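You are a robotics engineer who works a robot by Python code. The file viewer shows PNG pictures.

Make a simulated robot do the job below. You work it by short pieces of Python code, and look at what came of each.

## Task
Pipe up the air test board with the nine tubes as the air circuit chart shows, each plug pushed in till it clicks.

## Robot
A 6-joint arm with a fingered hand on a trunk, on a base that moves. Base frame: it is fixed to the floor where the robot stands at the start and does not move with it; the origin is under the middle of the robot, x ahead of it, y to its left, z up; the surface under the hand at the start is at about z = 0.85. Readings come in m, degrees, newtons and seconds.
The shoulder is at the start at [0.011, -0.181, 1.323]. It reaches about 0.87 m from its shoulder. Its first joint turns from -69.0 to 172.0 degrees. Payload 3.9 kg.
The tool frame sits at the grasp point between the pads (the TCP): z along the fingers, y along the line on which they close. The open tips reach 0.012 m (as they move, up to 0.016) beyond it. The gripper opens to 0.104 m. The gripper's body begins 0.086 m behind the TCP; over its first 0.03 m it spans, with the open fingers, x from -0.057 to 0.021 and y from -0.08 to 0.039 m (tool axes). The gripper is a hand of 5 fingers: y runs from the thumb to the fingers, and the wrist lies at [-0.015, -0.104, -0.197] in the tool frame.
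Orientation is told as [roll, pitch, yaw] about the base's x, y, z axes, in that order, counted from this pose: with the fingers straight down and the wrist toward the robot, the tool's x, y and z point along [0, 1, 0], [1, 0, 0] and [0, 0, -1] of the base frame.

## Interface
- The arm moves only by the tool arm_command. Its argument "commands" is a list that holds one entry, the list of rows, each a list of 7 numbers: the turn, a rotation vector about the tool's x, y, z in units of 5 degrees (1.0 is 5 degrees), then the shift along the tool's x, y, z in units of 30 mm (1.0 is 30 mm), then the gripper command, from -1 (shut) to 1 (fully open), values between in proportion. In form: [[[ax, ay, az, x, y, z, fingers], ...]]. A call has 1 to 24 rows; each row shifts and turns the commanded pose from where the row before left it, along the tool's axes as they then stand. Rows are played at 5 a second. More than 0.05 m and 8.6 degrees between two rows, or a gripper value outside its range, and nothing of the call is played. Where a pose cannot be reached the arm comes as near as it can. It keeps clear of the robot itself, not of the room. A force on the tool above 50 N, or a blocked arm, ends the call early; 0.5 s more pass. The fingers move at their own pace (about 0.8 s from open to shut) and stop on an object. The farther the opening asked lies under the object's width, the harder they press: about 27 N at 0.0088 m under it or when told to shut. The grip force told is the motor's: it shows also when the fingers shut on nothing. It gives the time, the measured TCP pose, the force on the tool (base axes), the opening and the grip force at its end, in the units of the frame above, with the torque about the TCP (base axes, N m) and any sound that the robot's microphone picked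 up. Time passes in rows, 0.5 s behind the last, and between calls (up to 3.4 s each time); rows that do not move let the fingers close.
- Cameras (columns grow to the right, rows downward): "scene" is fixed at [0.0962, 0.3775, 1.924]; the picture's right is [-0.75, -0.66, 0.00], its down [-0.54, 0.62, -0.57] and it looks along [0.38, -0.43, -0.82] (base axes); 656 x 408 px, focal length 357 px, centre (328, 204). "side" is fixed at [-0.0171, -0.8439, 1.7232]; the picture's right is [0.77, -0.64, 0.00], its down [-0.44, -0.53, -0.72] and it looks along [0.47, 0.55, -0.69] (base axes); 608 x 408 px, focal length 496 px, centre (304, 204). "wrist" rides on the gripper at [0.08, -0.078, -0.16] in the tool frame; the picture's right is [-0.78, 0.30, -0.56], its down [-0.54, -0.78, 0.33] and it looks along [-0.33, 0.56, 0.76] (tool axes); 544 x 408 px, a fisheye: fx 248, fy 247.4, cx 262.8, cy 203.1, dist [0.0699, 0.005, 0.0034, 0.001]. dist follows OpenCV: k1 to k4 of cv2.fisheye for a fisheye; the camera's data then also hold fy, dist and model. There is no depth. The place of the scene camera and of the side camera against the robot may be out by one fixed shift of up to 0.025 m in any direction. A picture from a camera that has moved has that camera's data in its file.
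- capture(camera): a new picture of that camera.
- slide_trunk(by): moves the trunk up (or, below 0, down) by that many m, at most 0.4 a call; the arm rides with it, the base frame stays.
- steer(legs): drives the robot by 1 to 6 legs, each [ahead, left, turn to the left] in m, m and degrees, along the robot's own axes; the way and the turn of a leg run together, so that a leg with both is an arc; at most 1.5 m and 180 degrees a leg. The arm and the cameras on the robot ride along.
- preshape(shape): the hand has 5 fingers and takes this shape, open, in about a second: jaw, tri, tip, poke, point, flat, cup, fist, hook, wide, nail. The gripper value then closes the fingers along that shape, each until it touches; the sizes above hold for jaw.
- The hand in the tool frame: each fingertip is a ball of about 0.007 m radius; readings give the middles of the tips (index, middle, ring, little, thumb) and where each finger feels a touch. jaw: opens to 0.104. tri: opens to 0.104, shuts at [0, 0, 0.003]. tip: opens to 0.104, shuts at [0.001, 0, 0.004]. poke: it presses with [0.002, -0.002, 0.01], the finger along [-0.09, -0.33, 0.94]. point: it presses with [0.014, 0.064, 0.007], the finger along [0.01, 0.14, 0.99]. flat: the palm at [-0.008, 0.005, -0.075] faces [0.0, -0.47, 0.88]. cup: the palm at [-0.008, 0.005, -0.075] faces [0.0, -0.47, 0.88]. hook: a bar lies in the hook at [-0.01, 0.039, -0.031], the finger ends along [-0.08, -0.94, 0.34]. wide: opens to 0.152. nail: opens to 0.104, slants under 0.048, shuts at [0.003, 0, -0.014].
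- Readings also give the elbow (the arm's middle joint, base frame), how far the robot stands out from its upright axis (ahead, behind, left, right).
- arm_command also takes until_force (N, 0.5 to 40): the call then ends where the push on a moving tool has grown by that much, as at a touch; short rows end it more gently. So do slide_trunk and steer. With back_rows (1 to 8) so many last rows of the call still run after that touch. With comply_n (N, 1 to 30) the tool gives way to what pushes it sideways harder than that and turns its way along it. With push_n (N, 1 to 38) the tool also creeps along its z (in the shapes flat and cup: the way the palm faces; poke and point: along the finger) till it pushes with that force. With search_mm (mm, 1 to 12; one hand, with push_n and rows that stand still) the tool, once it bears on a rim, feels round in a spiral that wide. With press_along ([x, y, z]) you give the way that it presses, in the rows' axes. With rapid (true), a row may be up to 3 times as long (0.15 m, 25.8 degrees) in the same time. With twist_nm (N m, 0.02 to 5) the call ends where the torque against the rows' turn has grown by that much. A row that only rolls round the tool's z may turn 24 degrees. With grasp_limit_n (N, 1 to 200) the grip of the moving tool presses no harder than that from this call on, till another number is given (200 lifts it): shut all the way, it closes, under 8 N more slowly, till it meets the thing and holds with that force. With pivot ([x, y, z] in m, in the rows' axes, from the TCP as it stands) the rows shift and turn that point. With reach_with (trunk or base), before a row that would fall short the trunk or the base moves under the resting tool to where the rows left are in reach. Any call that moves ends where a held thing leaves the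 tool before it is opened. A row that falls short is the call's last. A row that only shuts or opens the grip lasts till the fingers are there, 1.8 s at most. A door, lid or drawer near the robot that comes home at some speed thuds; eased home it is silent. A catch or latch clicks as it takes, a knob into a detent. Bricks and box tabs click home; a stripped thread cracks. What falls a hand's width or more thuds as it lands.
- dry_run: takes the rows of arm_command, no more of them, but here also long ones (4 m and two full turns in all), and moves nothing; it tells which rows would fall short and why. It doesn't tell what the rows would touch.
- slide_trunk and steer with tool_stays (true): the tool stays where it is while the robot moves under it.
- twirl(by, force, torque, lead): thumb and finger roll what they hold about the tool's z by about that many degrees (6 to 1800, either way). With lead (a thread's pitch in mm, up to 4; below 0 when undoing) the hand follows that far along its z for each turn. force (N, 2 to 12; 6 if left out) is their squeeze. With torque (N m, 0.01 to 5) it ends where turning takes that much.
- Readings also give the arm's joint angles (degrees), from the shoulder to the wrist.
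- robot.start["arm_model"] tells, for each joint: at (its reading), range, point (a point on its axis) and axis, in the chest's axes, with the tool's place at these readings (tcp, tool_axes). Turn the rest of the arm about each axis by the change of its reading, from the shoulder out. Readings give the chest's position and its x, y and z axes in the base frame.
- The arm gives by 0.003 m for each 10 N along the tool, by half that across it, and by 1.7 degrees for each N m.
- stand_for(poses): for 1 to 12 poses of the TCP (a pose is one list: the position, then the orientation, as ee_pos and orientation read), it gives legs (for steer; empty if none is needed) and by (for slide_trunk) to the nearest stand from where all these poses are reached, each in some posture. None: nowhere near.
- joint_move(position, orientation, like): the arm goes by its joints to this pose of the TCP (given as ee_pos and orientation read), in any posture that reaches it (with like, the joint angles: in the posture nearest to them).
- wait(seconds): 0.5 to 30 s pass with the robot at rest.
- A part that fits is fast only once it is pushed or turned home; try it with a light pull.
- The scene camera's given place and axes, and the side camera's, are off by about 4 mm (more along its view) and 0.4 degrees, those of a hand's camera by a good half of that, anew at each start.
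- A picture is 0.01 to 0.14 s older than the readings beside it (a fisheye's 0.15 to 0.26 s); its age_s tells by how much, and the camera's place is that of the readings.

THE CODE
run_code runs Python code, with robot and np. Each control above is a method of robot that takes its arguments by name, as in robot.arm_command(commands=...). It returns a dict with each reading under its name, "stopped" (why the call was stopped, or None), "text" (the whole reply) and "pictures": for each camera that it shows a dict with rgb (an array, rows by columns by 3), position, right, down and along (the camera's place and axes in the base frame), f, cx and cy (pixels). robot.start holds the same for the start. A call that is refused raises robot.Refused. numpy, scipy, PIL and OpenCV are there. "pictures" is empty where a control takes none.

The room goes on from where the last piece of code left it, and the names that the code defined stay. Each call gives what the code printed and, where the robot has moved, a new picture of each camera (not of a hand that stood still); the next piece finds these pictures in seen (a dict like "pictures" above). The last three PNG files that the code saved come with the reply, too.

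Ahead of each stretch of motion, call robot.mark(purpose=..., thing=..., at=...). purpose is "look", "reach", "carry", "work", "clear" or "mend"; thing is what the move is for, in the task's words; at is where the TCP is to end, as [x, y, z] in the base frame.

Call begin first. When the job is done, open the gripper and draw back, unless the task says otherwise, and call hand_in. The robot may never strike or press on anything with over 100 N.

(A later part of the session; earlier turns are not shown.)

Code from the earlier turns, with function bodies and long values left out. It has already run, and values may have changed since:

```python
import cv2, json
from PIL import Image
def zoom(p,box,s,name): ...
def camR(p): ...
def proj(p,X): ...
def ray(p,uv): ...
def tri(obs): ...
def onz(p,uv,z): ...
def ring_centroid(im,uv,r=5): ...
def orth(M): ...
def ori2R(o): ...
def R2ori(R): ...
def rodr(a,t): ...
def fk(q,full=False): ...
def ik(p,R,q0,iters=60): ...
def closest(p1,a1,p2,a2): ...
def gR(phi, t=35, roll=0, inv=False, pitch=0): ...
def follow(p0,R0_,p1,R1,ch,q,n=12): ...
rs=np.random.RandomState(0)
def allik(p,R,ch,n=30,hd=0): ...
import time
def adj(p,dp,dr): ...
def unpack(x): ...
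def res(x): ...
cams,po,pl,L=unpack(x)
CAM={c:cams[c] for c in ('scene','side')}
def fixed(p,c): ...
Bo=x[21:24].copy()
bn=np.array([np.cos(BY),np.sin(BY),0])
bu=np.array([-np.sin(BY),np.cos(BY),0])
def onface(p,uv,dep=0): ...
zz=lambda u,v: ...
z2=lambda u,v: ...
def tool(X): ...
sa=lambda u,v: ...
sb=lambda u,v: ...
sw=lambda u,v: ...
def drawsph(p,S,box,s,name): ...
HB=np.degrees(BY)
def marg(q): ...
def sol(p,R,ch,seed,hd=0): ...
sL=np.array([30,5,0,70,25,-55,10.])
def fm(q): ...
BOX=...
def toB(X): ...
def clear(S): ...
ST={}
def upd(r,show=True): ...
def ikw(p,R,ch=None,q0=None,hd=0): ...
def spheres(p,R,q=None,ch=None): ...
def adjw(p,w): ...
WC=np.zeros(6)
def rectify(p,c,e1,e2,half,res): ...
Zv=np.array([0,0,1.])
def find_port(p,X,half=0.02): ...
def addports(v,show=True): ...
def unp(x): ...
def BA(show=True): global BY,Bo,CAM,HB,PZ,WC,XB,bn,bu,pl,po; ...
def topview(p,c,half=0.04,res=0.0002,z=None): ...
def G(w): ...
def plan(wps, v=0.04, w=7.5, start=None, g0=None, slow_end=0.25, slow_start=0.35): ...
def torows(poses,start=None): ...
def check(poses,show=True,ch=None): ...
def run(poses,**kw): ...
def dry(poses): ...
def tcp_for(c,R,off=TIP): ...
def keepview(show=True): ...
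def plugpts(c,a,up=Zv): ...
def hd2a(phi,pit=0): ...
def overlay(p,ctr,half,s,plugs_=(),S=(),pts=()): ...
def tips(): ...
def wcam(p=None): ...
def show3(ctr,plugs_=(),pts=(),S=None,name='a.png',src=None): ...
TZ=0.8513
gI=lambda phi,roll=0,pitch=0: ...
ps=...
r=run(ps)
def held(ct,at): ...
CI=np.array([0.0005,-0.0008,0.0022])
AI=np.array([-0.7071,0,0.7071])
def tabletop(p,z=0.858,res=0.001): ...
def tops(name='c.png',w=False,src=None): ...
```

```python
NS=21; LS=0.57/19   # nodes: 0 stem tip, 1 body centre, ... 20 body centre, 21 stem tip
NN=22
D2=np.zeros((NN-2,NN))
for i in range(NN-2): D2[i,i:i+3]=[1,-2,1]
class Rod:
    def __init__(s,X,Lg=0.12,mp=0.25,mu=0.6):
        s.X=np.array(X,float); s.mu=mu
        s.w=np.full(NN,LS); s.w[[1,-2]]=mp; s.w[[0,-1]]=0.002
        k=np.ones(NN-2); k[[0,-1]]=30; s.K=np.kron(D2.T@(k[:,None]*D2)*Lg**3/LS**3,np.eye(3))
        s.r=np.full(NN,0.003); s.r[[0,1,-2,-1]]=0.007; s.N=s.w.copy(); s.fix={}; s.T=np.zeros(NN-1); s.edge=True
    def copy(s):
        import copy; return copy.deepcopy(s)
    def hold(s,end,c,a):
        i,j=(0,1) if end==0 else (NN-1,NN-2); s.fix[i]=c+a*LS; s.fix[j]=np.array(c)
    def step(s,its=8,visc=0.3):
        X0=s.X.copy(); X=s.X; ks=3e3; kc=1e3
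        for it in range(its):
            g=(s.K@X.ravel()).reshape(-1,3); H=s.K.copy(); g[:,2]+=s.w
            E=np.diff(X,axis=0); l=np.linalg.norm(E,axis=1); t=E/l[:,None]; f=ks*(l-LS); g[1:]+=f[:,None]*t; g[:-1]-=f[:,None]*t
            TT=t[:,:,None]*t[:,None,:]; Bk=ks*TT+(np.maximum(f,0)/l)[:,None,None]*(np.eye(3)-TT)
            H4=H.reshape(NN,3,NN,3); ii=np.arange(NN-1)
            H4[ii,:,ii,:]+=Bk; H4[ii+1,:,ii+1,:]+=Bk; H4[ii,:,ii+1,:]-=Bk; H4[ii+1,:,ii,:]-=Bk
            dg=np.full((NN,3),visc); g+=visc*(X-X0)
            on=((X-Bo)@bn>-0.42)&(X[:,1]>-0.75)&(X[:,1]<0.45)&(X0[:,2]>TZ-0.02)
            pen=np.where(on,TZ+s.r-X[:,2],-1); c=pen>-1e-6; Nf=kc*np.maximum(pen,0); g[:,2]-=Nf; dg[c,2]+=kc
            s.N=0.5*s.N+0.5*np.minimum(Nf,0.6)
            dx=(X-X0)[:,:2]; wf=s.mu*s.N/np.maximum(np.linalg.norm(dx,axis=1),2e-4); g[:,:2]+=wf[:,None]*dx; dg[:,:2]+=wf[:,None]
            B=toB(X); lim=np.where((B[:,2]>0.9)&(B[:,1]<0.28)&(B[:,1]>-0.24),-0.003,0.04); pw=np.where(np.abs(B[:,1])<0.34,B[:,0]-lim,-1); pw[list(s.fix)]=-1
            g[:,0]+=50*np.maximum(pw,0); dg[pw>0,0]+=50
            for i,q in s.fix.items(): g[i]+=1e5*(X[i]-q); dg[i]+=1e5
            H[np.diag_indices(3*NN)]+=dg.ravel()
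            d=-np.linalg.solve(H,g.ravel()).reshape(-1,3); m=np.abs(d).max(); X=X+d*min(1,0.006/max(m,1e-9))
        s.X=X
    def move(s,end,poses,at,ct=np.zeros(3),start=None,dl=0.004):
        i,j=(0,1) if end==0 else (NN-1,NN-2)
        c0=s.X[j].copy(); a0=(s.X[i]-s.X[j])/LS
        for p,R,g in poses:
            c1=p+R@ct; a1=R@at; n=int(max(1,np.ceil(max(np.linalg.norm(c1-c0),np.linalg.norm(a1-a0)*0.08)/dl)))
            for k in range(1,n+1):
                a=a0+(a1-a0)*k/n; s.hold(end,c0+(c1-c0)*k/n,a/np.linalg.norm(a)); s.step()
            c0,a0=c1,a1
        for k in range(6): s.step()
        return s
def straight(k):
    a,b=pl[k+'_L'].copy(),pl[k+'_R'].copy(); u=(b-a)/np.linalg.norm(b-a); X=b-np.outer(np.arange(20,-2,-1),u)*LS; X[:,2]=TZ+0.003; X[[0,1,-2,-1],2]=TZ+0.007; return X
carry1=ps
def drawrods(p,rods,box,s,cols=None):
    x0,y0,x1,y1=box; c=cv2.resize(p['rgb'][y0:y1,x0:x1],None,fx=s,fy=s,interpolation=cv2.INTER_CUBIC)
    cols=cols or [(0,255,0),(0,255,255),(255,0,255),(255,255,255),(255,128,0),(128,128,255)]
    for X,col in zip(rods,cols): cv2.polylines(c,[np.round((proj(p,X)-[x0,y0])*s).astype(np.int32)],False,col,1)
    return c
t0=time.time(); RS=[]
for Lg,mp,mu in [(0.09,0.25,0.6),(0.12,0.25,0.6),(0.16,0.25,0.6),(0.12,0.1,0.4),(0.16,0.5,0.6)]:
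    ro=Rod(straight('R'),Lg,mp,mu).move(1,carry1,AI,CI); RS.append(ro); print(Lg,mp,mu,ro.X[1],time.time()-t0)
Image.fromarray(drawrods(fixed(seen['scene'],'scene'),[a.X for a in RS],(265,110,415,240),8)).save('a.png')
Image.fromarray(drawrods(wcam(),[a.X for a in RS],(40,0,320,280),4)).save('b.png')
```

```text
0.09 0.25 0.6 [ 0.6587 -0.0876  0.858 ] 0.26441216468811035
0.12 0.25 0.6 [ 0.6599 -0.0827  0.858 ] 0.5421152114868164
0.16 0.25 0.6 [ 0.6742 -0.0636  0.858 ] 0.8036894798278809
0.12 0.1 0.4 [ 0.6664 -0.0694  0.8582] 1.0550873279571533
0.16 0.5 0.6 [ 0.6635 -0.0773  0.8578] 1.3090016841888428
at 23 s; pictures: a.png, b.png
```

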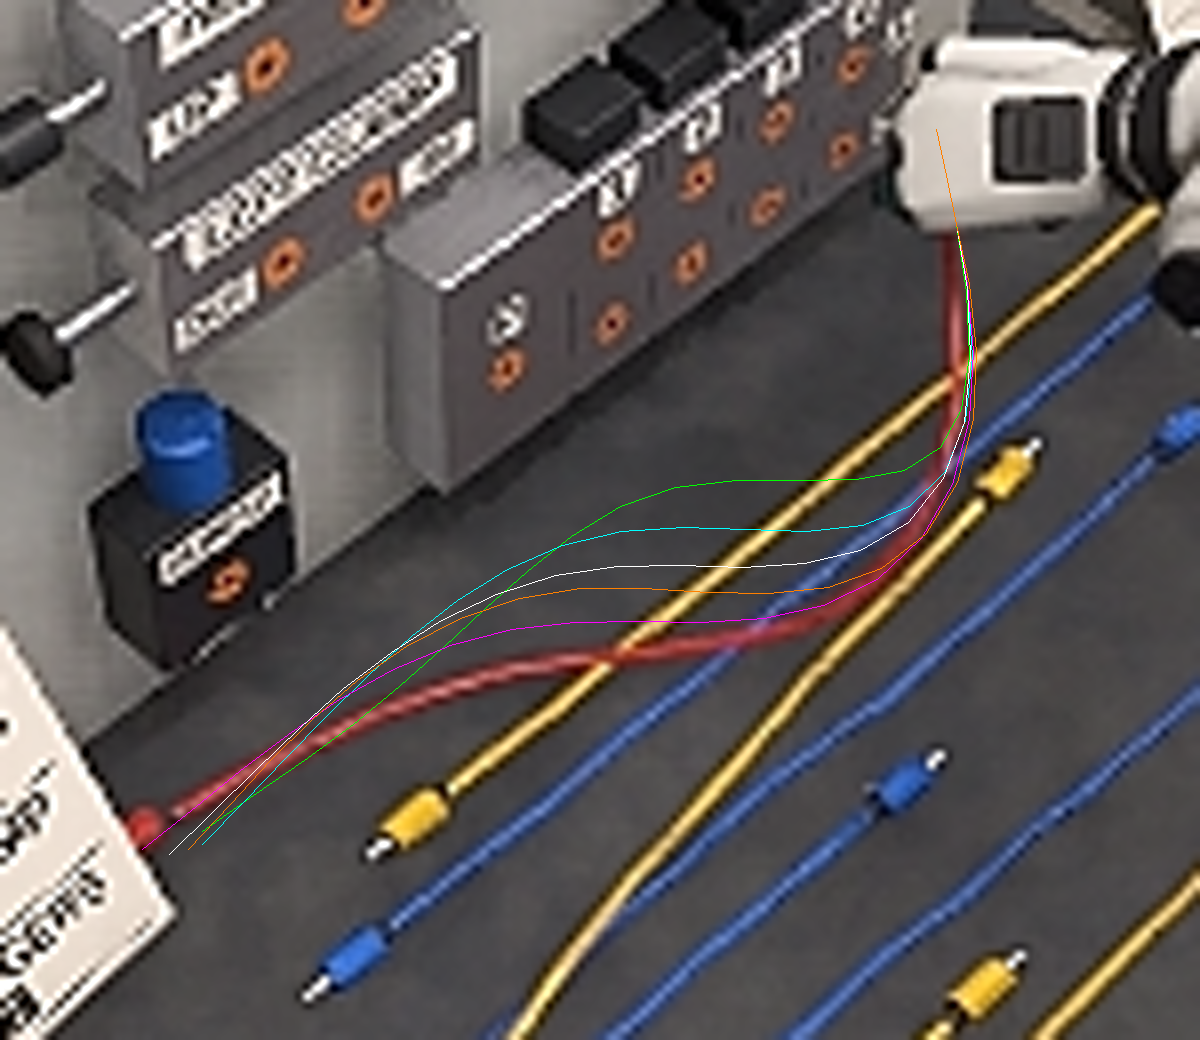

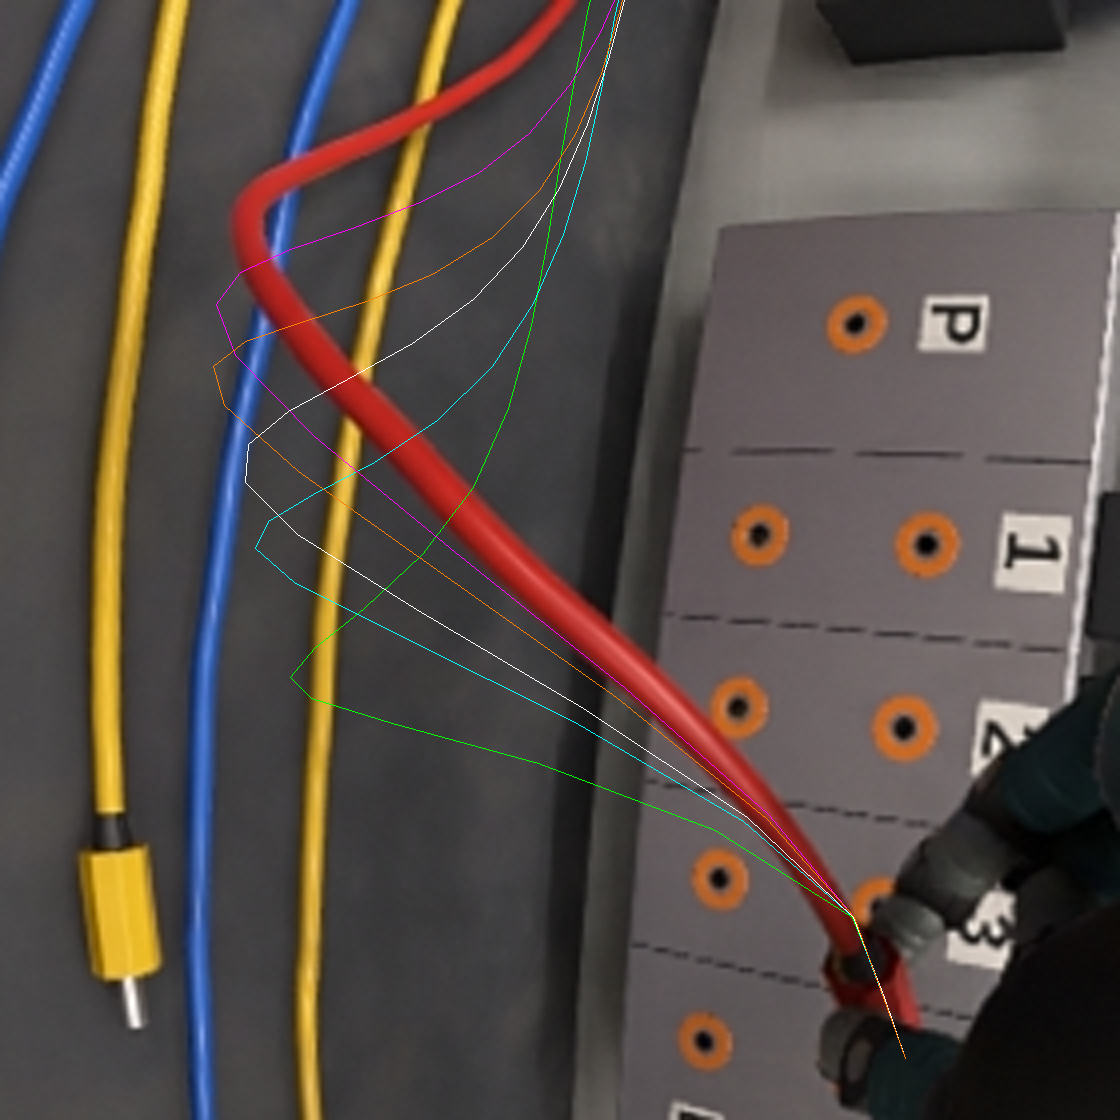

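```python
obsS=np.array([(140,830),(250,778),(400,706),(520,668),(620,655),(750,637),(840,603),(905,545),(945,460),(958,350),(950,250)])/8+[265,110]
obsW=np.array([(560,10),(500,72),(400,128),(290,178),(248,220),(275,290),(350,390),(500,545),(650,680),(780,820)])/4+[40,0]
def curved(p,X,ob):
    Xd=np.array([np.interp(np.linspace(0,NN-1,400),np.arange(NN),X[:,j]) for j in range(3)]).T; uv=proj(p,Xd)
    d=np.linalg.norm(uv[None]-ob[:,None],axis=2); i=d.argmin(1); return d.min(1)*np.linalg.norm(Xd[i]-p['position'],axis=1)/p['f']
seen1=dict(seen)
out=[]
for Lg in (0.14,0.16,0.18,0.2,0.23):
    for mp in (0.08,0.15,0.3):
        for mu in (0.25,0.4,0.6):
            ro=Rod(straight('R'),Lg,mp,mu).move(1,carry1,AI,CI)
            e=np.r_[curved(CAM['scene'],ro.X,obsS),curved(wcam(),ro.X,obsW),np.linalg.norm(ro.X[1,:2]-[0.685,-0.035])]
            out.append((np.sqrt((e**2).mean()),Lg,mp,mu,ro))
out.sort(key=lambda a:a[0])
for o in out[:10]: print(np.round(o[:4],4),o[4].X[1])
Image.fromarray(drawrods(fixed(seen['scene'],'scene'),[a[4].X for a in out[:3]],(265,110,415,240),8)).save('a.png')
Image.fromarray(drawrods(wcam(),[a[4].X for a in out[:3]],(40,0,320,280),4)).save('b.png')
```

```text
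[0.0063 0.14   0.15   0.4   ] [ 0.6988 -0.0441  0.8581]
[0.0088 0.16   0.15   0.6   ] [ 0.7008 -0.0494  0.8581]
[0.0135 0.14   0.08   0.4   ] [ 0.7162 -0.0457  0.8582]
[0.0179 0.16   0.3    0.6   ] [ 0.6683 -0.069   0.8579]
[0.018 0.16  0.08  0.6  ] [ 0.7176 -0.0506  0.8582]
[0.0198 0.14   0.3    0.4   ] [ 0.6687 -0.0659  0.858 ]
[0.0226 0.14   0.08   0.6   ] [ 0.6772 -0.0665  0.8582]
[0.0239 0.14   0.08   0.25  ] [ 0.71   -0.039   0.8582]
[0.0258 0.14   0.15   0.25  ] [ 0.7003 -0.0365  0.8581]
[0.0278 0.14   0.15   0.6   ] [ 0.6655 -0.0729  0.8581]
at 23 s; pictures: a.png, b.png
```

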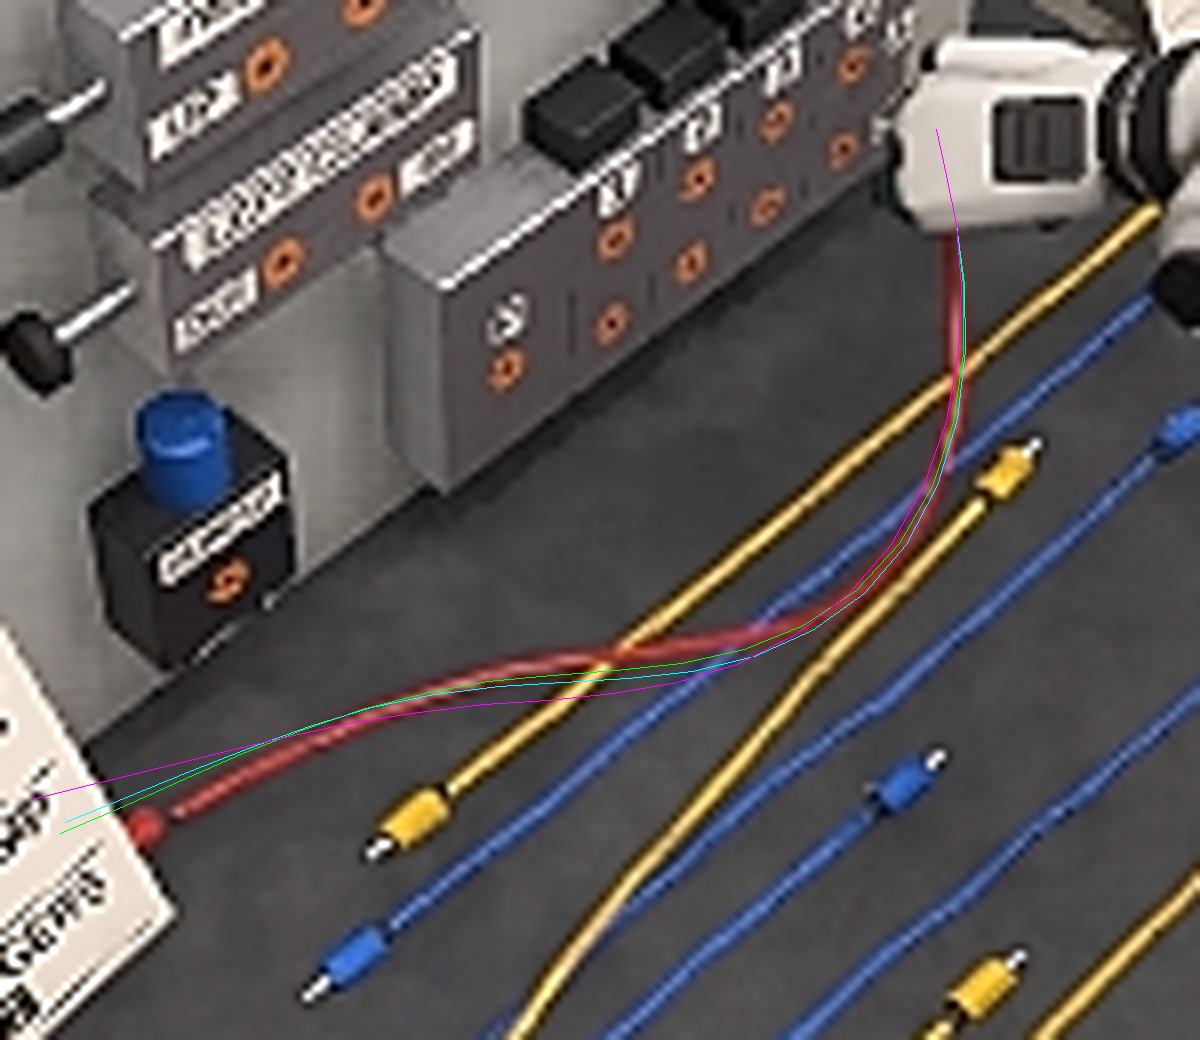

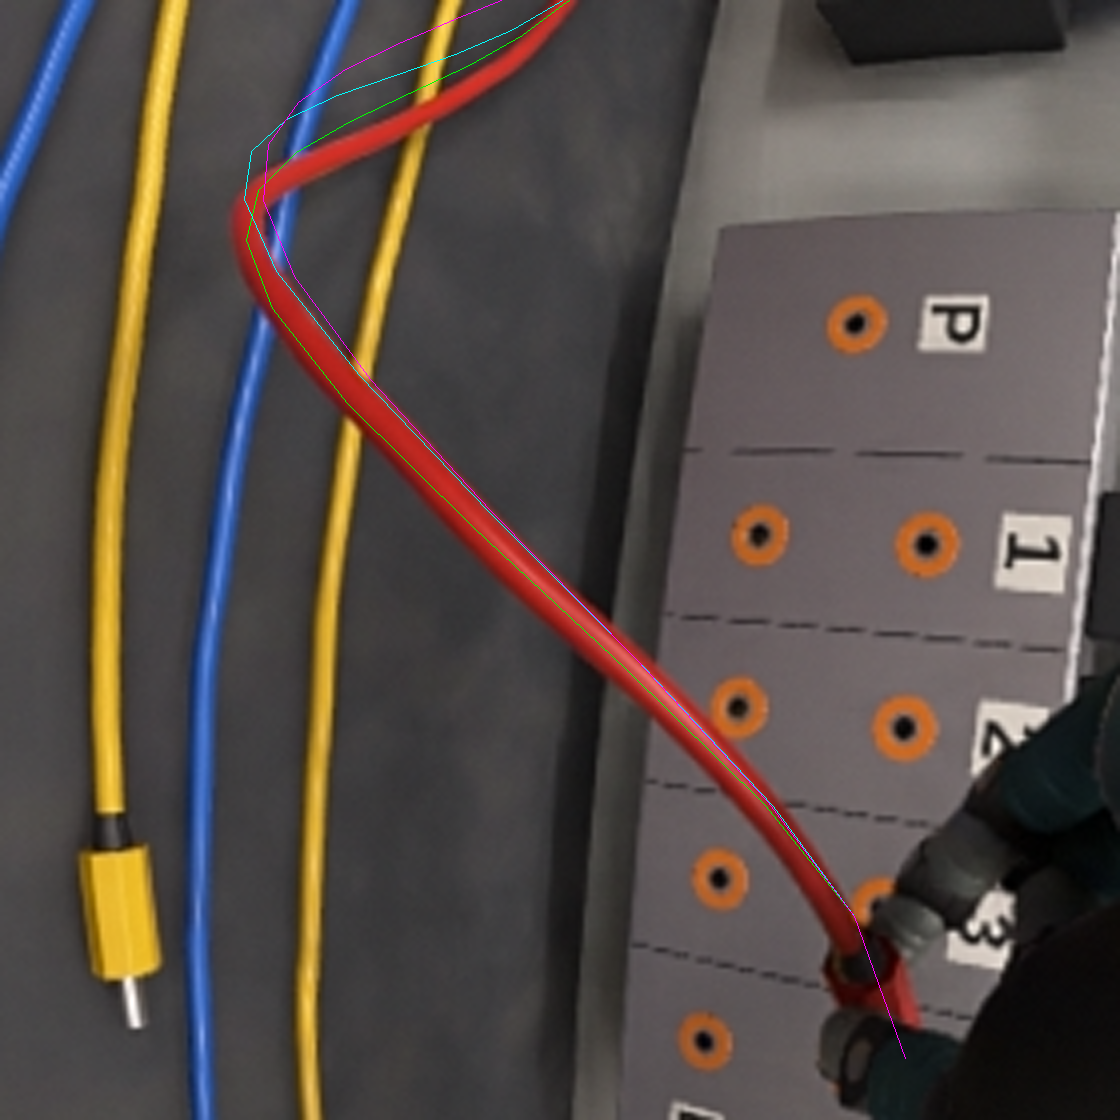

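```python
BA(False); print(Bo,HB,WC,PZ)
PAR=(0.142,0.17,0.42)
redrod=Rod(straight('R'),*PAR).move(1,carry1,AI,CI); print(redrod.X[1])
PAIRS=[('S','P'),('B1','RI'),('A1','RO'),('B2','FU'),('A2','FD'),('B3','LI'),('A3','LO'),('B4','SD'),('A4','SU')]
def loop(k1,k2):
    a,b=po[k1]-bn*0.015,po[k2]-bn*0.015; best=None
    for h in np.linspace(0.1,0.5,41):
        t=np.linspace(0,1,200)[:,None]; Cv=(1-t)**3*a+3*(1-t)**2*t*(a-bn*h)+3*(1-t)*t*t*(b-bn*h)+t**3*b
        S=np.r_[0,np.cumsum(np.linalg.norm(np.diff(Cv,axis=0),axis=1))]
        if S[-1]>0.57: break
    X=np.array([np.interp(np.linspace(0,S[-1],20),S,Cv[:,j]) for j in range(3)]).T; X=np.r_[[a+bn*LS],X,[b+bn*LS]]
    ro=Rod(X,*PAR); ro.hold(0,a,bn); ro.hold(1,b,bn)
    for i in range(80): ro.step()
    return ro
LOOPS={pr:loop(*pr) for pr in PAIRS}
def colof(k): return (230,40,40) if k[0] in 'SPR' else ((60,110,255) if k[0] in 'Ab' else (240,200,20))
def views(items,name,S=None):
    im=np.full((1150,1650,3),40,np.uint8)
    top=lambda X:np.c_[(0.45-X[:,1])*1000,(0.78-X[:,0])*1000]
    fr=lambda X:np.c_[(0.45-X[:,1])*1000,600+(1.35-X[:,2])*1000]
    sd=lambda X:np.c_[1230+(X[:,0]-0.33)*1000,600+(1.35-X[:,2])*1000]
    I=lambda a:np.round(a).astype(np.int32)
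    for b in BOX:
        Cn=np.array([Bo*[1,1,0]+bn*n+bu*u+Zv*z for n in b[0:2] for u in b[2:4] for z in b[4:6]])
        for f in (top,fr,sd): cv2.polylines(im,[cv2.convexHull(I(f(Cn)))],True,(110,110,110),1)
    cv2.polylines(im,[I(top(np.array([[0.78,-0.024,0],[0.64,-0.024,0],[0.64,0.4,0]])))],False,(200,200,200),1)
    cv2.polylines(im,[I(top(np.array([[0.295,0.45,0],[0.225,-0.72,0],[0.78,-0.76,0]])))],False,(200,200,200),1)
    cv2.line(im,(0,int(600+(1.35-TZ)*1000)),(1650,int(600+(1.35-TZ)*1000)),(200,200,200),1)
    for yy in np.arange(-0.7,0.45,0.1): cv2.putText(im,'%.1f'%yy,(int((0.45-yy)*1000)-10,590),0,0.45,(0,255,0),1)
    for xx in np.arange(0.3,0.75,0.1): cv2.putText(im,'%.1f'%xx,(2,int((0.78-xx)*1000)+4),0,0.45,(0,255,0),1)
    for k,X in po.items(): cv2.circle(im,tuple(I(fr(X[None]))[0].tolist()),9,(255,130,0),2)
    for X,col in items:
        for f in (top,fr,sd):
            cv2.polylines(im,[I(f(X))],False,col,3)
            for e in (X[:2],X[-2:]): cv2.polylines(im,[I(f(e))],False,(255,255,255),4)
    if S is not None:
        for X in S:
            for f in (top,fr,sd): cv2.circle(im,tuple(I(f(X[None,:3]))[0].tolist()),int(X[3]*1000),(255,0,255),1)
    Image.fromarray(im).save(name)
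views([(ro.X,colof(pr[0])) for pr,ro in LOOPS.items()],'a.png')
```

```text
[ 0.6821 -0.3596  0.9316] -3.6007118818282926 [-0.0005 -0.002   0.001   0.0013  0.0025  0.0015] 0.8605728711043796
[ 0.6953 -0.0478  0.8581]
at 23 s; pictures: a.png
```

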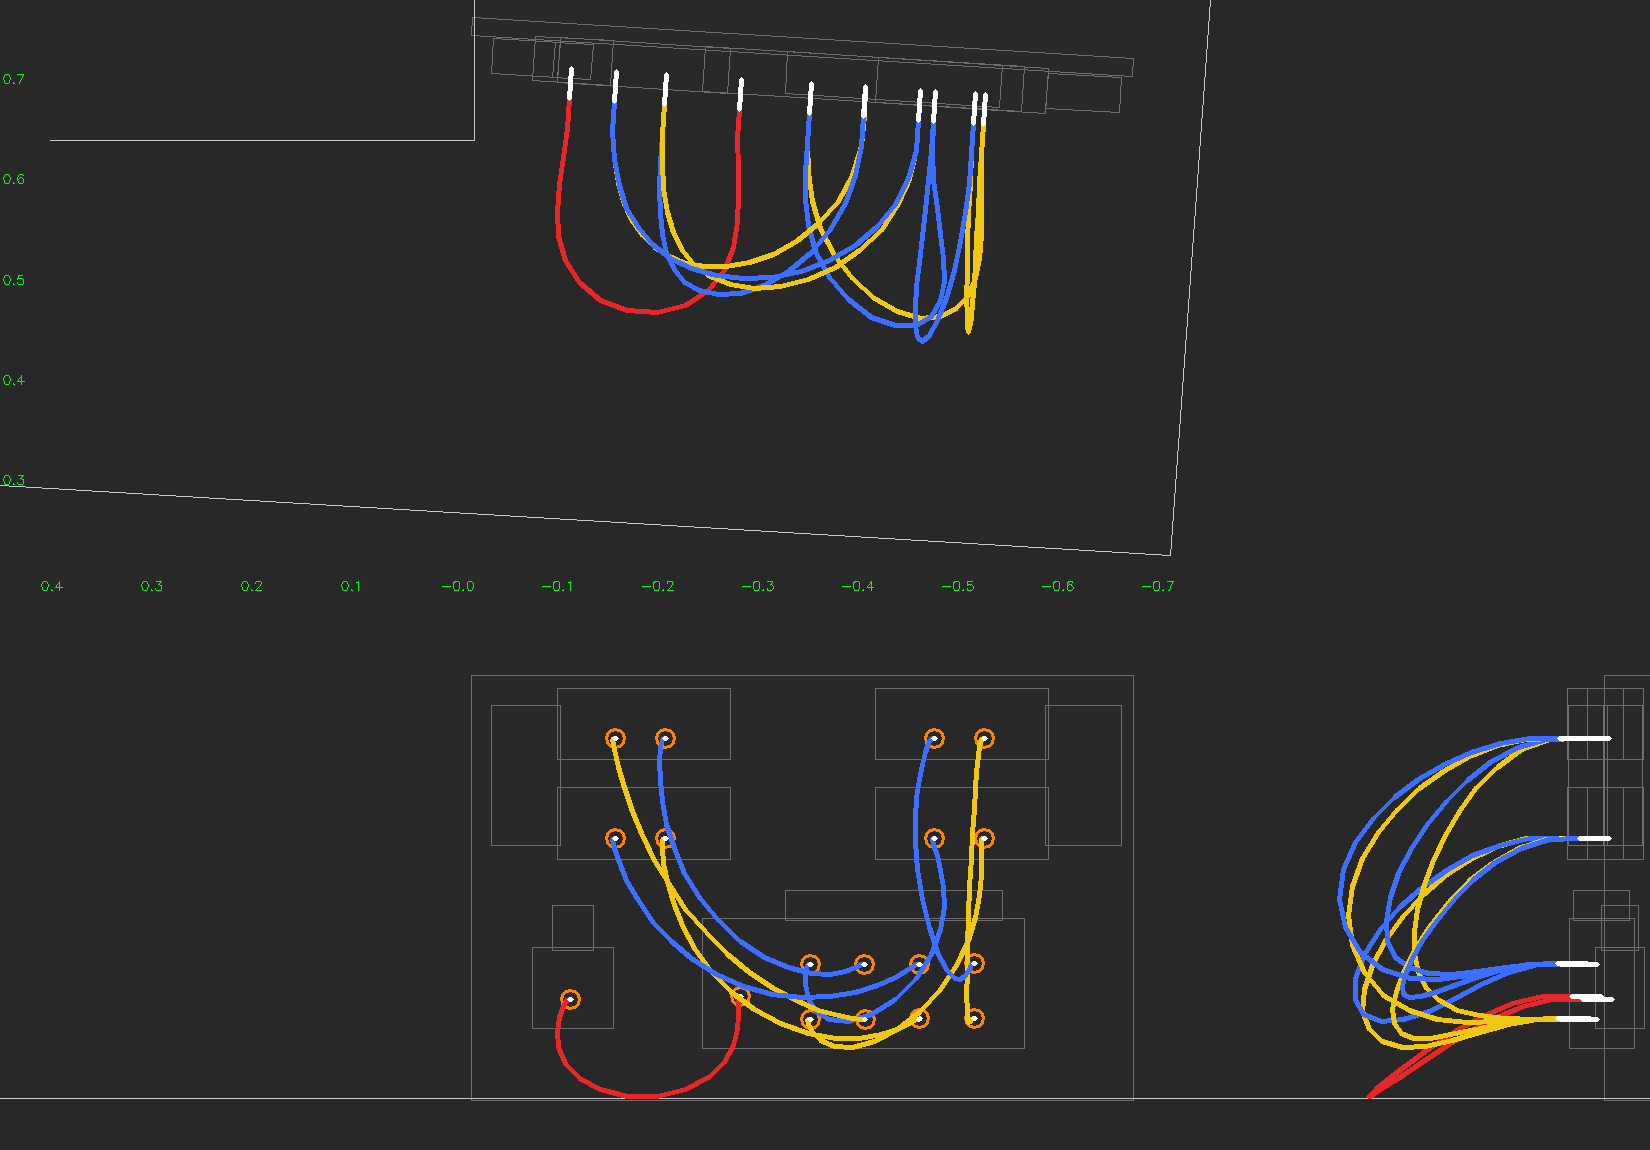

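```python
def dens(X,n=110): return np.array([np.interp(np.linspace(0,NN-1,n),np.arange(NN),X[:,j]) for j in range(3)]).T
def sdist(S,X): return (np.linalg.norm(S[:,None,:3]-dens(X)[None],axis=2)-S[:,3:4]-0.003).min()
gN=lambda phi,roll=0,pitch=0:gR(phi,35,roll,False,pitch)
print('            ',[a+'-'+b for a,b in PAIRS])
for k in ['B1','A1','B2','A2','B3','A3','B4','A4','LO','LI','RO','RI','FU','FD','SU','SD','S']:
    for nm,R in [('N-30',gN(HB,-30)),('N0',gN(HB)),('N30',gN(HB,30)),('N70',gN(HB,70)),('I-70',gI(HB,-70)),('I-30',gI(HB,-30)),('I0',gI(HB)),('I30',gI(HB,30))]:
        S=spheres(po[k]-bn*0.018,R)
        print('%3s %5s'%(k,nm),' '.join('   own  ' if k in pr else '%7d '%(min(99,sdist(S,LOOPS[pr].X)*1000)) for pr in PAIRS), ' table %d'%(clear(S)[1]*1000))
```

```text
68       67       21       55     own    table 136
 A4   N30      99      -26       -1       99       88       81       39      -28     own    table 125
 A4   N70      99       23       62       99       99       70       58       30     own    table 106
 A4  I-70      99       33       10       49        8       28       -7       17     own    table 103
 A4  I-30      99      -13      -14       80       52       48        5      -46     own    table 122
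 A4    I0      99       -7       26       97       69       60       20       43     own    table 135
 A4   I30      99       26       54       99       85       72       32       52     own    table 122
 LO  N-30      99       99       99        7       41       30     own        99       99   table 254
 LO    N0      99       99       99      -11       26       18     own        99       99   table 261
 LO   N30      99       99       99      -20        0        1     own        99       99   table 250
 LO   N70      99       99       99       16      -19       -8     own        99       99   table 231
 LO  I-70      99       99       99       26       69       52     own        99       99   table 228
 LO  I-30      99       99       99      -15       21       32     own        99       99   table 248
 LO    I0      99       99       99      -20      -25       15     own        99       99   table 260
 LO   I30      99       99       99        8       -7       -1     own        99       96   table 247
 LI  N-30      99       99       99      -10       14     own         2       99       99   table 254
 LI    N0      99       99       99      -27      -11     own        17       99       99   table 261
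 LI   N30      99       99       99       15      -23     own        35       99       99   table 250
 LI   N70      99       99       99       57       27     own        45       99       99   table 231
 LI  I-70      99       99       99       -8       24     own        -9       99       99   table 228
 LI  I-30      99       99       99      -12      -20     own         0       99       99   table 248
 LI    I0      99       99       99       15      -18     own        16       99       99   table 260
 LI   I30      99       99       99       34       11     own        28       99       46   table 247
 RO  N-30      99       30     own        85       51       97       99       45       16   table 254
 RO    N0      99       18     own        99       99       99       99       27       -7   table 261
 RO   N30      99        1     own        99       99       99       99        2      -27   table 250
 RO   N70      99       -9     own        99       99       99       99      -15       33   table 232
 RO  I-70      99       52     own        99       98       99       92       68       23   table 229
 RO  I-30      99       32     own        99       99       99       99       22      -25   table 248
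 RO    I0      99       15     own        99       99       99       99      -28      -17   table 260
 RO   I30      99       -1     own        99       99       99       99       -6       11   table 247
 RI  N-30      99     own         2       99       99       99       99       16        1   table 254
 RI    N0      99     own        17       99       99       99       99       -9      -26   table 261
 RI   N30      99     own        35       99       99       99       99      -26       21   table 250
 RI   N70      99     own        44       99       99       99       99       29       75   table 232
 RI  I-70      99     own        -7       99       99       99       96       26       -9   table 229
 RI  I-30      99     own         0       99       99       99       99      -22       -7   table 248
 RI    I0      99     own        16       99       99       99       99      -18       15   table 260
 RI   I30      99     own        28       99       99       99       99       11       48   table 247
 FU  N-30      99       99       99     own        30       99       96       99       99   table 354
 FU    N0      99       99       99     own        18       99       99       99       99   table 361
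 FU   N30      99       99       99     own         1       90       90       99       99   table 350
 FU   N70      99       99       99     own       -11       69       73       99       99   table 331
 FU  I-70      99       99       99     own        52       93       71       99       99   table 328
 FU  I-30      99       99       99     own        32       99       87       99       99   table 348
 FU    I0      99       99       99     own        15       99       99       99       99   table 360
 FU   I30      99       99       99     own        -1       89       93       99       99   table 347
 FD  N-30      99       99       99        2     own        96       92       99       99   table 354
 FD    N0      99       99       99       17     own        99       99       99       99   table 361
 FD   N30      99       99       99       35     own        90       99       99       99   table 350
 FD   N70      99       99       99       46     own        73       95       99       99   table 331
 FD  I-70      99       99       99      -10     own        72       68       99       99   table 328
 FD  I-30      99       99       99        0     own        87       88       99       99   table 348
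 FD    I0      99       99       99       16     own        99       99       99       99   table 360
 FD   I30      99       99       99       28     own        93       99       99       90   table 347
 SU  N-30      99       99       96       99       98       99       99       30     own    table 354
 SU    N0      99       99       99       99       99       99       99       18     own    table 361
 SU   N30      99       90       89       99       99       99       99        1     own    table 350
 SU   N70      99       69       73       99       99       99       99      -11     own    table 331
 SU  I-70      99       93       71       99       99       99       99       52     own    table 328
 SU  I-30      99       99       87       99       99       99       99       32     own    table 348
 SU    I0      99       99       99       99       99       99       99       15     own    table 360
 SU   I30      99       89       93       99       99       99       99       -1     own    table 347
 SD  N-30      99       96       91       99       99       99       99     own         2   table 354
 SD    N0      99       99       99       99       99       99       99     own        17   table 361
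 SD   N30      99       89       99       99       99       99       99     own        35   table 350
 SD   N70      99       73       95       99       99       99       99     own        50   table 331
 SD  I-70      99       71       67       99       99       99       99     own        -6   table 328
 SD  I-30      99       87       88       99       99       99       99     own         0   table 348
 SD    I0      99       99       99       99       99       99       99     own        16   table 360
 SD   I30      99       93       99       99       99       99       99     own        28   table 347
  S  N-30    own        99       99       99       99       99       84       99       99   table 93
  S    N0    own        99       99       99       99       97       62       99       99   table 101
  S   N30    own        99       99       30       62       54       14       99       99   table 90
  S   N70    own        99       99      -31      -22      -23      -25       99       99   table 71
  S  I-70    own        99       99       99       99       99       87       99       99   table 68
  S  I-30    own        99       99        3       33       53       10       99       99   table 87
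  S    I0    own        99       99      -35      -24      -13      -36       99       99   table 99
  S   I30    own        92       55      -17        1       -8        4       99       99   table 87
at 23 s; pictures: none, as the robot has not moved
```

```python
print('         ',' '.join('%5s'%(a+b) for a,b in PAIRS))
for k in ['B1','A1','B2','A2','B3','A3','B4','A4']:
    for nm,R in [('N-30',gN(HB,-30)),('N0',gN(HB)),('N30',gN(HB,30)),('N60',gN(HB,60)),('I-60',gI(HB,-60)),('I-30',gI(HB,-30)),('I0',gI(HB)),('I30',gI(HB,30))]:
        S=spheres(po[k]-bn*0.018,R)
        print('%3s %5s'%(k,nm),' '.join('    *' if k in pr else '%5d'%(min(99,sdist(S,LOOPS[pr].X)*1000)) for pr in PAIRS))
```

```text
SP  B1RI  A1RO  B2FU  A2FD  B3LI  A3LO  B4SD  A4SU
 B1  N-30    -5     *    -8    13    21    -2   -24    99    99
 B1    N0    22     *    -2   -14    -8   -13    15    99    99
 B1   N30    43     *    -2     1    -7    45    31    99    89
 B1   N60    61     *     0    -8    -9    27    10    55    22
 B1  I-60    -3     *    -3    11     3    15    44    99    99
 B1  I-30     6     *     0    36    22    80    45    99    62
 B1    I0    25     *   -14    19   -14    60    31    39    23
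 B1   I30    42     *    -9    -3   -14    25   -17    14   -14
 A1  N-30    36    55     *   -17    12   -25   -38    99    99
 A1    N0    54    57     *     6   -19    23    49    99    99
 A1   N30    72    47     *    42     4    81    44    99    80
 A1   N60    76    34     *    32   -13    59    26    43    -7
 A1  I-60    23    32     *    35     7    31    68    99    99
 A1  I-30    35    44     *    80    36    81    85    99    51
 A1    I0    51    44     *    64    19    96    63    21   -15
 A1   I30    63   -38     *    47    -1    71    26    15    25
 B2  N-30    18     2   -10     *    -9   -31   -22    87    85
 B2    N0    69    20    -2     *   -12    18    -1    71    65
 B2   N30    98    38    24     *    -3     4    -9    51    40
 B2   N60    99    -1   -28     *     2   -11   -11    12    14
 B2  I-60    24   -12   -21     *    -4    52    47    99    70
 B2  I-30    55     4    -7     *    -1    36    21    58    17
 B2    I0    80   -26   -31     *    -5    19   -13     8    -9
 B2   I30    96     2    27     *   -14    -1   -13    -4   -16
 A2  N-30    65    49     2   -23     *   -29    -1    99    87
 A2    N0    97    67    21    53     *    59    18    98    71
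 A2   N30    99    73    32    47     *    50     4    78    26
 A2   N60    99     5   -21    34     *    32    -9   -10   -25
 A2  I-60    52    31    -9    32     *    71    52    99    59
 A2  I-30    81    48     4    44     *    80    36    51    -3
 A2    I0    95    10   -26    55     *    64    19   -25     0
 A2   I30    99   -22    -4    52     *    47    -1     7   -11
 B3  N-30    34    30    -7   -17   -26     *   -10    34    32
 B3    N0    99    67    43    20    -3     *    -6    22    10
 B3   N30    99    19   -12    38    27     *    -3     4     0
 B3   N60    99   -22     0    55    49     *     2   -13   -12
 B3  I-60    79    18     7    -9   -10     *    -5    52    27
 B3  I-30    99    -3   -18     4    -7     *    -1    10     0
 B3    I0    99   -19     6    20    12     *    -5     2   -10
 B3   I30    99    37    66    32    31     *   -12    -1    -9
 A3  N-30    82    70    32    13     2    20     *    74    34
 A3    N0    99    55    21    67    21    57     *    62    22
 A3   N30    99    21   -17    80    38    47     *    26   -28
 A3   N60    99   -22    -1    74    55    34     *   -33   -11
 A3  I-60    94    60    18    31   -10    32     *    52    18
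 A3  I-30    99    24    -4    48     4    44     *    -3   -43
 A3    I0    99   -24   -12    59    20    55     *    -7    19
 A3   I30    99     7    25    71    32    52     *    17    -1
 B4  N-30    54    43     7     4   -23     2   -26     *   -10
 B4    N0    99    43    11    68    42    21    -2     *   -11
 B4   N30    99   -25   -17    88    82    39    28     *    -2
 B4   N60    99    11    48    99    99    55    49     *     1
 B4  I-60    99    -5   -14    18    10    -9   -11     *    -3
 B4  I-30    99   -30   -12    52    32     5    -7     *     0
 B4    I0    99    17    54    69    67    20    13     *    -5
 B4   I30    99    70    91    85    83    32    31     *   -11
 A4  N-30    98    39    26    49    29    49     2    55     *
 A4    N0    99    15   -14    98    68    67    21    55     *
 A4   N30    99   -26    -1    99    88    81    39   -28     *
 A4   N60    99     8    48    99    99    74    55    17     *
 A4  I-60    99    26    -3    60    18    31    -9     4     *
 A4  I-30    99   -13   -14    80    52    48     5   -46     *
 A4    I0    99    -7    26    97    69    60    20    43     *
 A4   I30    99    26    54    99    85    72    32    52     *
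at 23 s; pictures: none, as the robot has not moved
```

```python
def endinfo(X,end=0):
    i,j=(0,1) if end==0 else (-1,-2); a=X[i]-X[j]; return np.r_[X[j],np.degrees(np.arctan2(a[1],a[0]))]
def at_port(k,R,ct,gap):  # TCP with the stem's tip 'gap' short of the port's face
    return po[k]-bn*(0.029+gap)-R@ct
PARS=[(0.142,0.17,0.42),(0.16,0.17,0.6),(0.135,0.2,0.33)]
reds=[Rod(straight('R'),*pp).move(1,carry1,AI,CI) for pp in PARS]
Rp=gI(HB)
fin=[(at_port('P',Rp,CI,0.05),Rp,-1),(at_port('P',Rp,CI,-0.014),Rp,-1)]
cands={'direct':[(np.array([0.57,-0.35,1.0]),gI(-20),-1)]}
for nm,w in {'a':[([0.42,-0.62,0.98],-110),([0.40,-0.60,1.0],-70),([0.5,-0.36,1.0],-10)],
 'b':[([0.36,-0.55,0.98],-120),([0.33,-0.5,1.0],-90),([0.45,-0.33,1.05],-20)],
 'c':[([0.45,-0.5,1.25],-60),([0.45,-0.45,1.32],-30),([0.52,-0.3,1.1],0)],
 'd':[([0.45,-0.5,1.15],-60),([0.40,-0.45,1.25],-60),([0.45,-0.27,1.15],-40)],
 'e':[([0.48,-0.55,1.05],-80),([0.40,-0.60,1.1],-90),([0.42,-0.32,1.05],-70)],
 'f':[([0.5,-0.6,1.05],-45),([0.45,-0.66,1.1],-20),([0.5,-0.45,1.1],20)],
 'g':[([0.45,-0.42,1.1],-60),([0.35,-0.35,1.2],-90),([0.45,-0.25,1.1],-60)]}.items():
    cands[nm]=[(np.array(p),gI(h),-1) for p,h in w]
items=[]
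for nm,w in cands.items():
    ps=plan(w+fin); o=[ro.copy().move(1,ps,AI,CI) for ro in reds]
    print(nm,len(ps),[endinfo(a.X).round(3).tolist() for a in o]); items.append((o[0].X,tuple(int(c) for c in rs.randint(80,255,3))))
views(items,'a.png')
```

```text
direct 9 [[0.719, -0.039, 0.858, 60.353], [0.716, -0.048, 0.858, 62.087], [0.735, -0.023, 0.858, 13.585]]
a 25 [[0.669, -0.132, 0.858, 34.846], [0.666, -0.134, 0.858, 36.927], [0.672, -0.121, 0.858, -3.087]]
b 28 [[0.682, -0.097, 0.858, 7.455], [0.681, -0.098, 0.858, 13.904], [0.678, -0.091, 0.858, -1.433]]
c 23 [[0.508, -0.16, 0.858, 35.708], [0.522, -0.171, 0.858, 28.251], [0.497, -0.153, 0.858, 37.5]]
d 21 [[0.576, -0.093, 0.858, 15.671], [0.586, -0.085, 0.858, 13.609], [0.571, -0.097, 0.858, 16.048]]
e 23 [[0.669, -0.143, 0.858, 16.221], [0.663, -0.137, 0.858, 16.99], [0.67, -0.141, 0.858, 0.743]]
f 21 [[0.572, -0.241, 0.858, 49.931], [0.566, -0.233, 0.858, 43.464], [0.578, -0.247, 0.858, 50.878]]
g 21 [[0.659, -0.05, 0.858, 2.796], [0.669, -0.037, 0.858, 3.038], [0.659, -0.051, 0.858, 1.623]]
at 23 s; pictures: a.png
```

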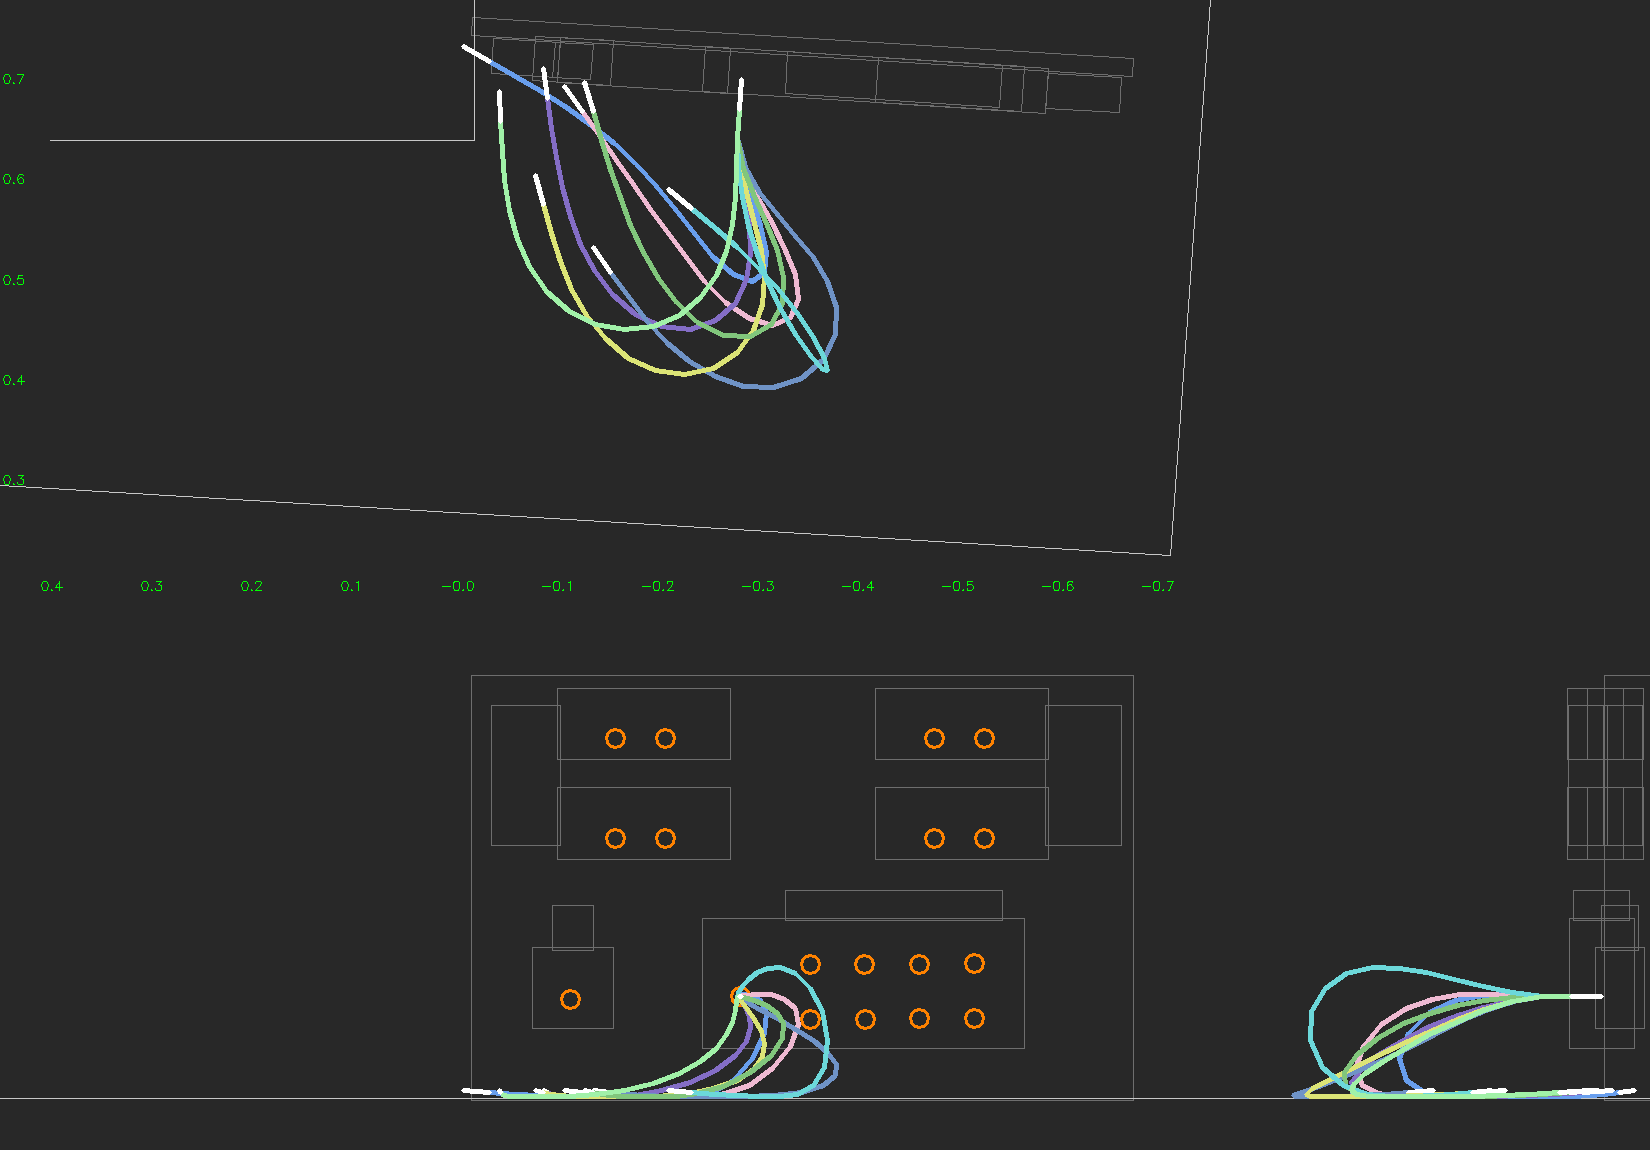

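```python
def track(ro,end,ps,at,ct):
    ro=ro.copy(); tr=[]
    i,j=(0,1) if end==0 else (NN-1,NN-2)
    c0=ro.X[j].copy(); a0=(ro.X[i]-ro.X[j])/LS
    for p,R,g in ps:
        c1=p+R@ct; a1=R@at; n=int(max(1,np.ceil(max(np.linalg.norm(c1-c0),np.linalg.norm(a1-a0)*0.08)/0.006)))
        for k in range(1,n+1):
            a=a0+(a1-a0)*k/n; ro.hold(end,c0+(c1-c0)*k/n,a/np.linalg.norm(a)); ro.step()
        c0,a0=c1,a1; tr.append(ro.X.copy())
    for k in range(6): ro.step()
    return ro,np.array(tr)
def mk(v): return plan([(v[0:3],gI(v[3]),-1),(v[4:7],gI(v[7]),-1)]+fin)
def cost(v,full=False):
    ps=mk(v); c=0; E=[]
    for r0 in reds[:2]:
        ro,tr=track(r0,1,ps,AI,CI); e=endinfo(ro.X); E.append(e.round(3).tolist())
        c+=((e[0]-0.638)/0.015)**2+((e[1]+0.19)/0.04)**2+((e[3]-25)/25)**2+(max(0,0.605-tr[:,1,0].min())/0.01)**2
    o=check(ps[:-2],False); c+=len(ps)*0.15+100*(o[:,0].max()>0.002)+max(0,8-o[:,1].min())+max(0,0.012-o[:,3].min())*1000
    return (c,E,len(ps)) if full else c
def es(cost,v0,sig,n=14,gens=8,seed=0):
    rg=np.random.RandomState(seed); m=np.array(v0,float); sig=np.array(sig,float); best=(cost(m),m.copy())
    for g in range(gens):
        V=m+sig*rg.randn(n,len(m)); cs=np.array([cost(v) for v in V]); i=np.argsort(cs)
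        if cs[i[0]]<best[0]: best=(cs[i[0]],V[i[0]].copy())
        el=np.r_[V[i[:3]],[best[1]]]; m=el.mean(0); sig=0.6*sig+0.4*np.maximum(el.std(0),0.3*sig)
    return best
import os; print(os.cpu_count())
t0=time.time()
b=es(cost,[0.55,-0.62,1.1,-45,0.52,-0.45,1.1,0],[0.04,0.04,0.05,20,0.04,0.05,0.05,20],n=10,gens=6); print(b,cost(b[1],True),time.time()-t0)
```

```text
2
(np.float64(4.813540785683837), array([  0.5956,  -0.6694,   1.1201, -58.6962,   0.4852,  -0.4789,   1.0844,   1.1233])) (np.float64(4.813540785683837), [[0.639, -0.172, 0.858, 48.725], [0.636, -0.166, 0.858, 41.95]], 19) 66.30642437934875
at 23 s; pictures: none, as the robot has not moved
```

```python
v=b[1]
Rq=gN(45); pq=tcp_for([0.638,-0.17,0.859],Rq); q=sol(pq,Rq,None,sL); print(fm(q),clear(spheres(pq,Rq,q)))
ps=plan([(v[0:3],gI(v[3]),-1),(v[4:7],gI(v[7]),-1),(at_port('P',Rp,CI,0.06),Rp,-1),(at_port('P',Rp,CI,0.012),Rp,-1)],v=0.035)
check(ps); dry(ps)
print([endinfo(track(a,1,ps,AI,CI)[0].X) for a in reds])
robot.mark(purpose='carry',thing='red tube plug to port P (drawing its far plug out of the nook)',at=ps[-1][0].tolist())
r=run(ps); carry2=ps
```

```text
[25, -15, 83, -23, -58, 60] (np.float64(0.05354806389987212), np.float64(0.011594419470229775))
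rows 20 ikerr 0.0000 limit margin 34 maxdq 15 board 0.033 table 0.071 min j4 91 min|j6| 46 end [36, 16, 91, 51, -80, -93]
every row is in reach
fingertips at the last pose, as now bent (base frame): [[0.646, -0.274, 0.953], [0.608, -0.285, 1.004], [0.615, -0.288, 1.021], [0.619, -0.289, 1.032], [0.644, -0.298, 0.954]]
[array([ 0.6385, -0.1725,  0.8581, 50.5909]), array([ 0.6358, -0.1659,  0.8581, 43.358 ]), array([ 0.6372, -0.1755,  0.8581, 53.3582])]
t 31.1 p [0.6427, -0.285, 0.9574] o [-44.8, -0.1, 86.4] F [0.0, 0.5, -0.1] w 0.0129 12.4 q [36, 16, 92, 51, -81, -93] | touch: [[0.0009, 0.007, 0.0034], -, -, -, [0.0002, -0.0079, 0.003]] / joints allow a turn about the tool's z of: [130.0, -80.0]
   off goal mm [-1.7  1.3  1.3] deg [0.1 0.2 0. ]
at 31 s; pictures: scene, wrist, side
```

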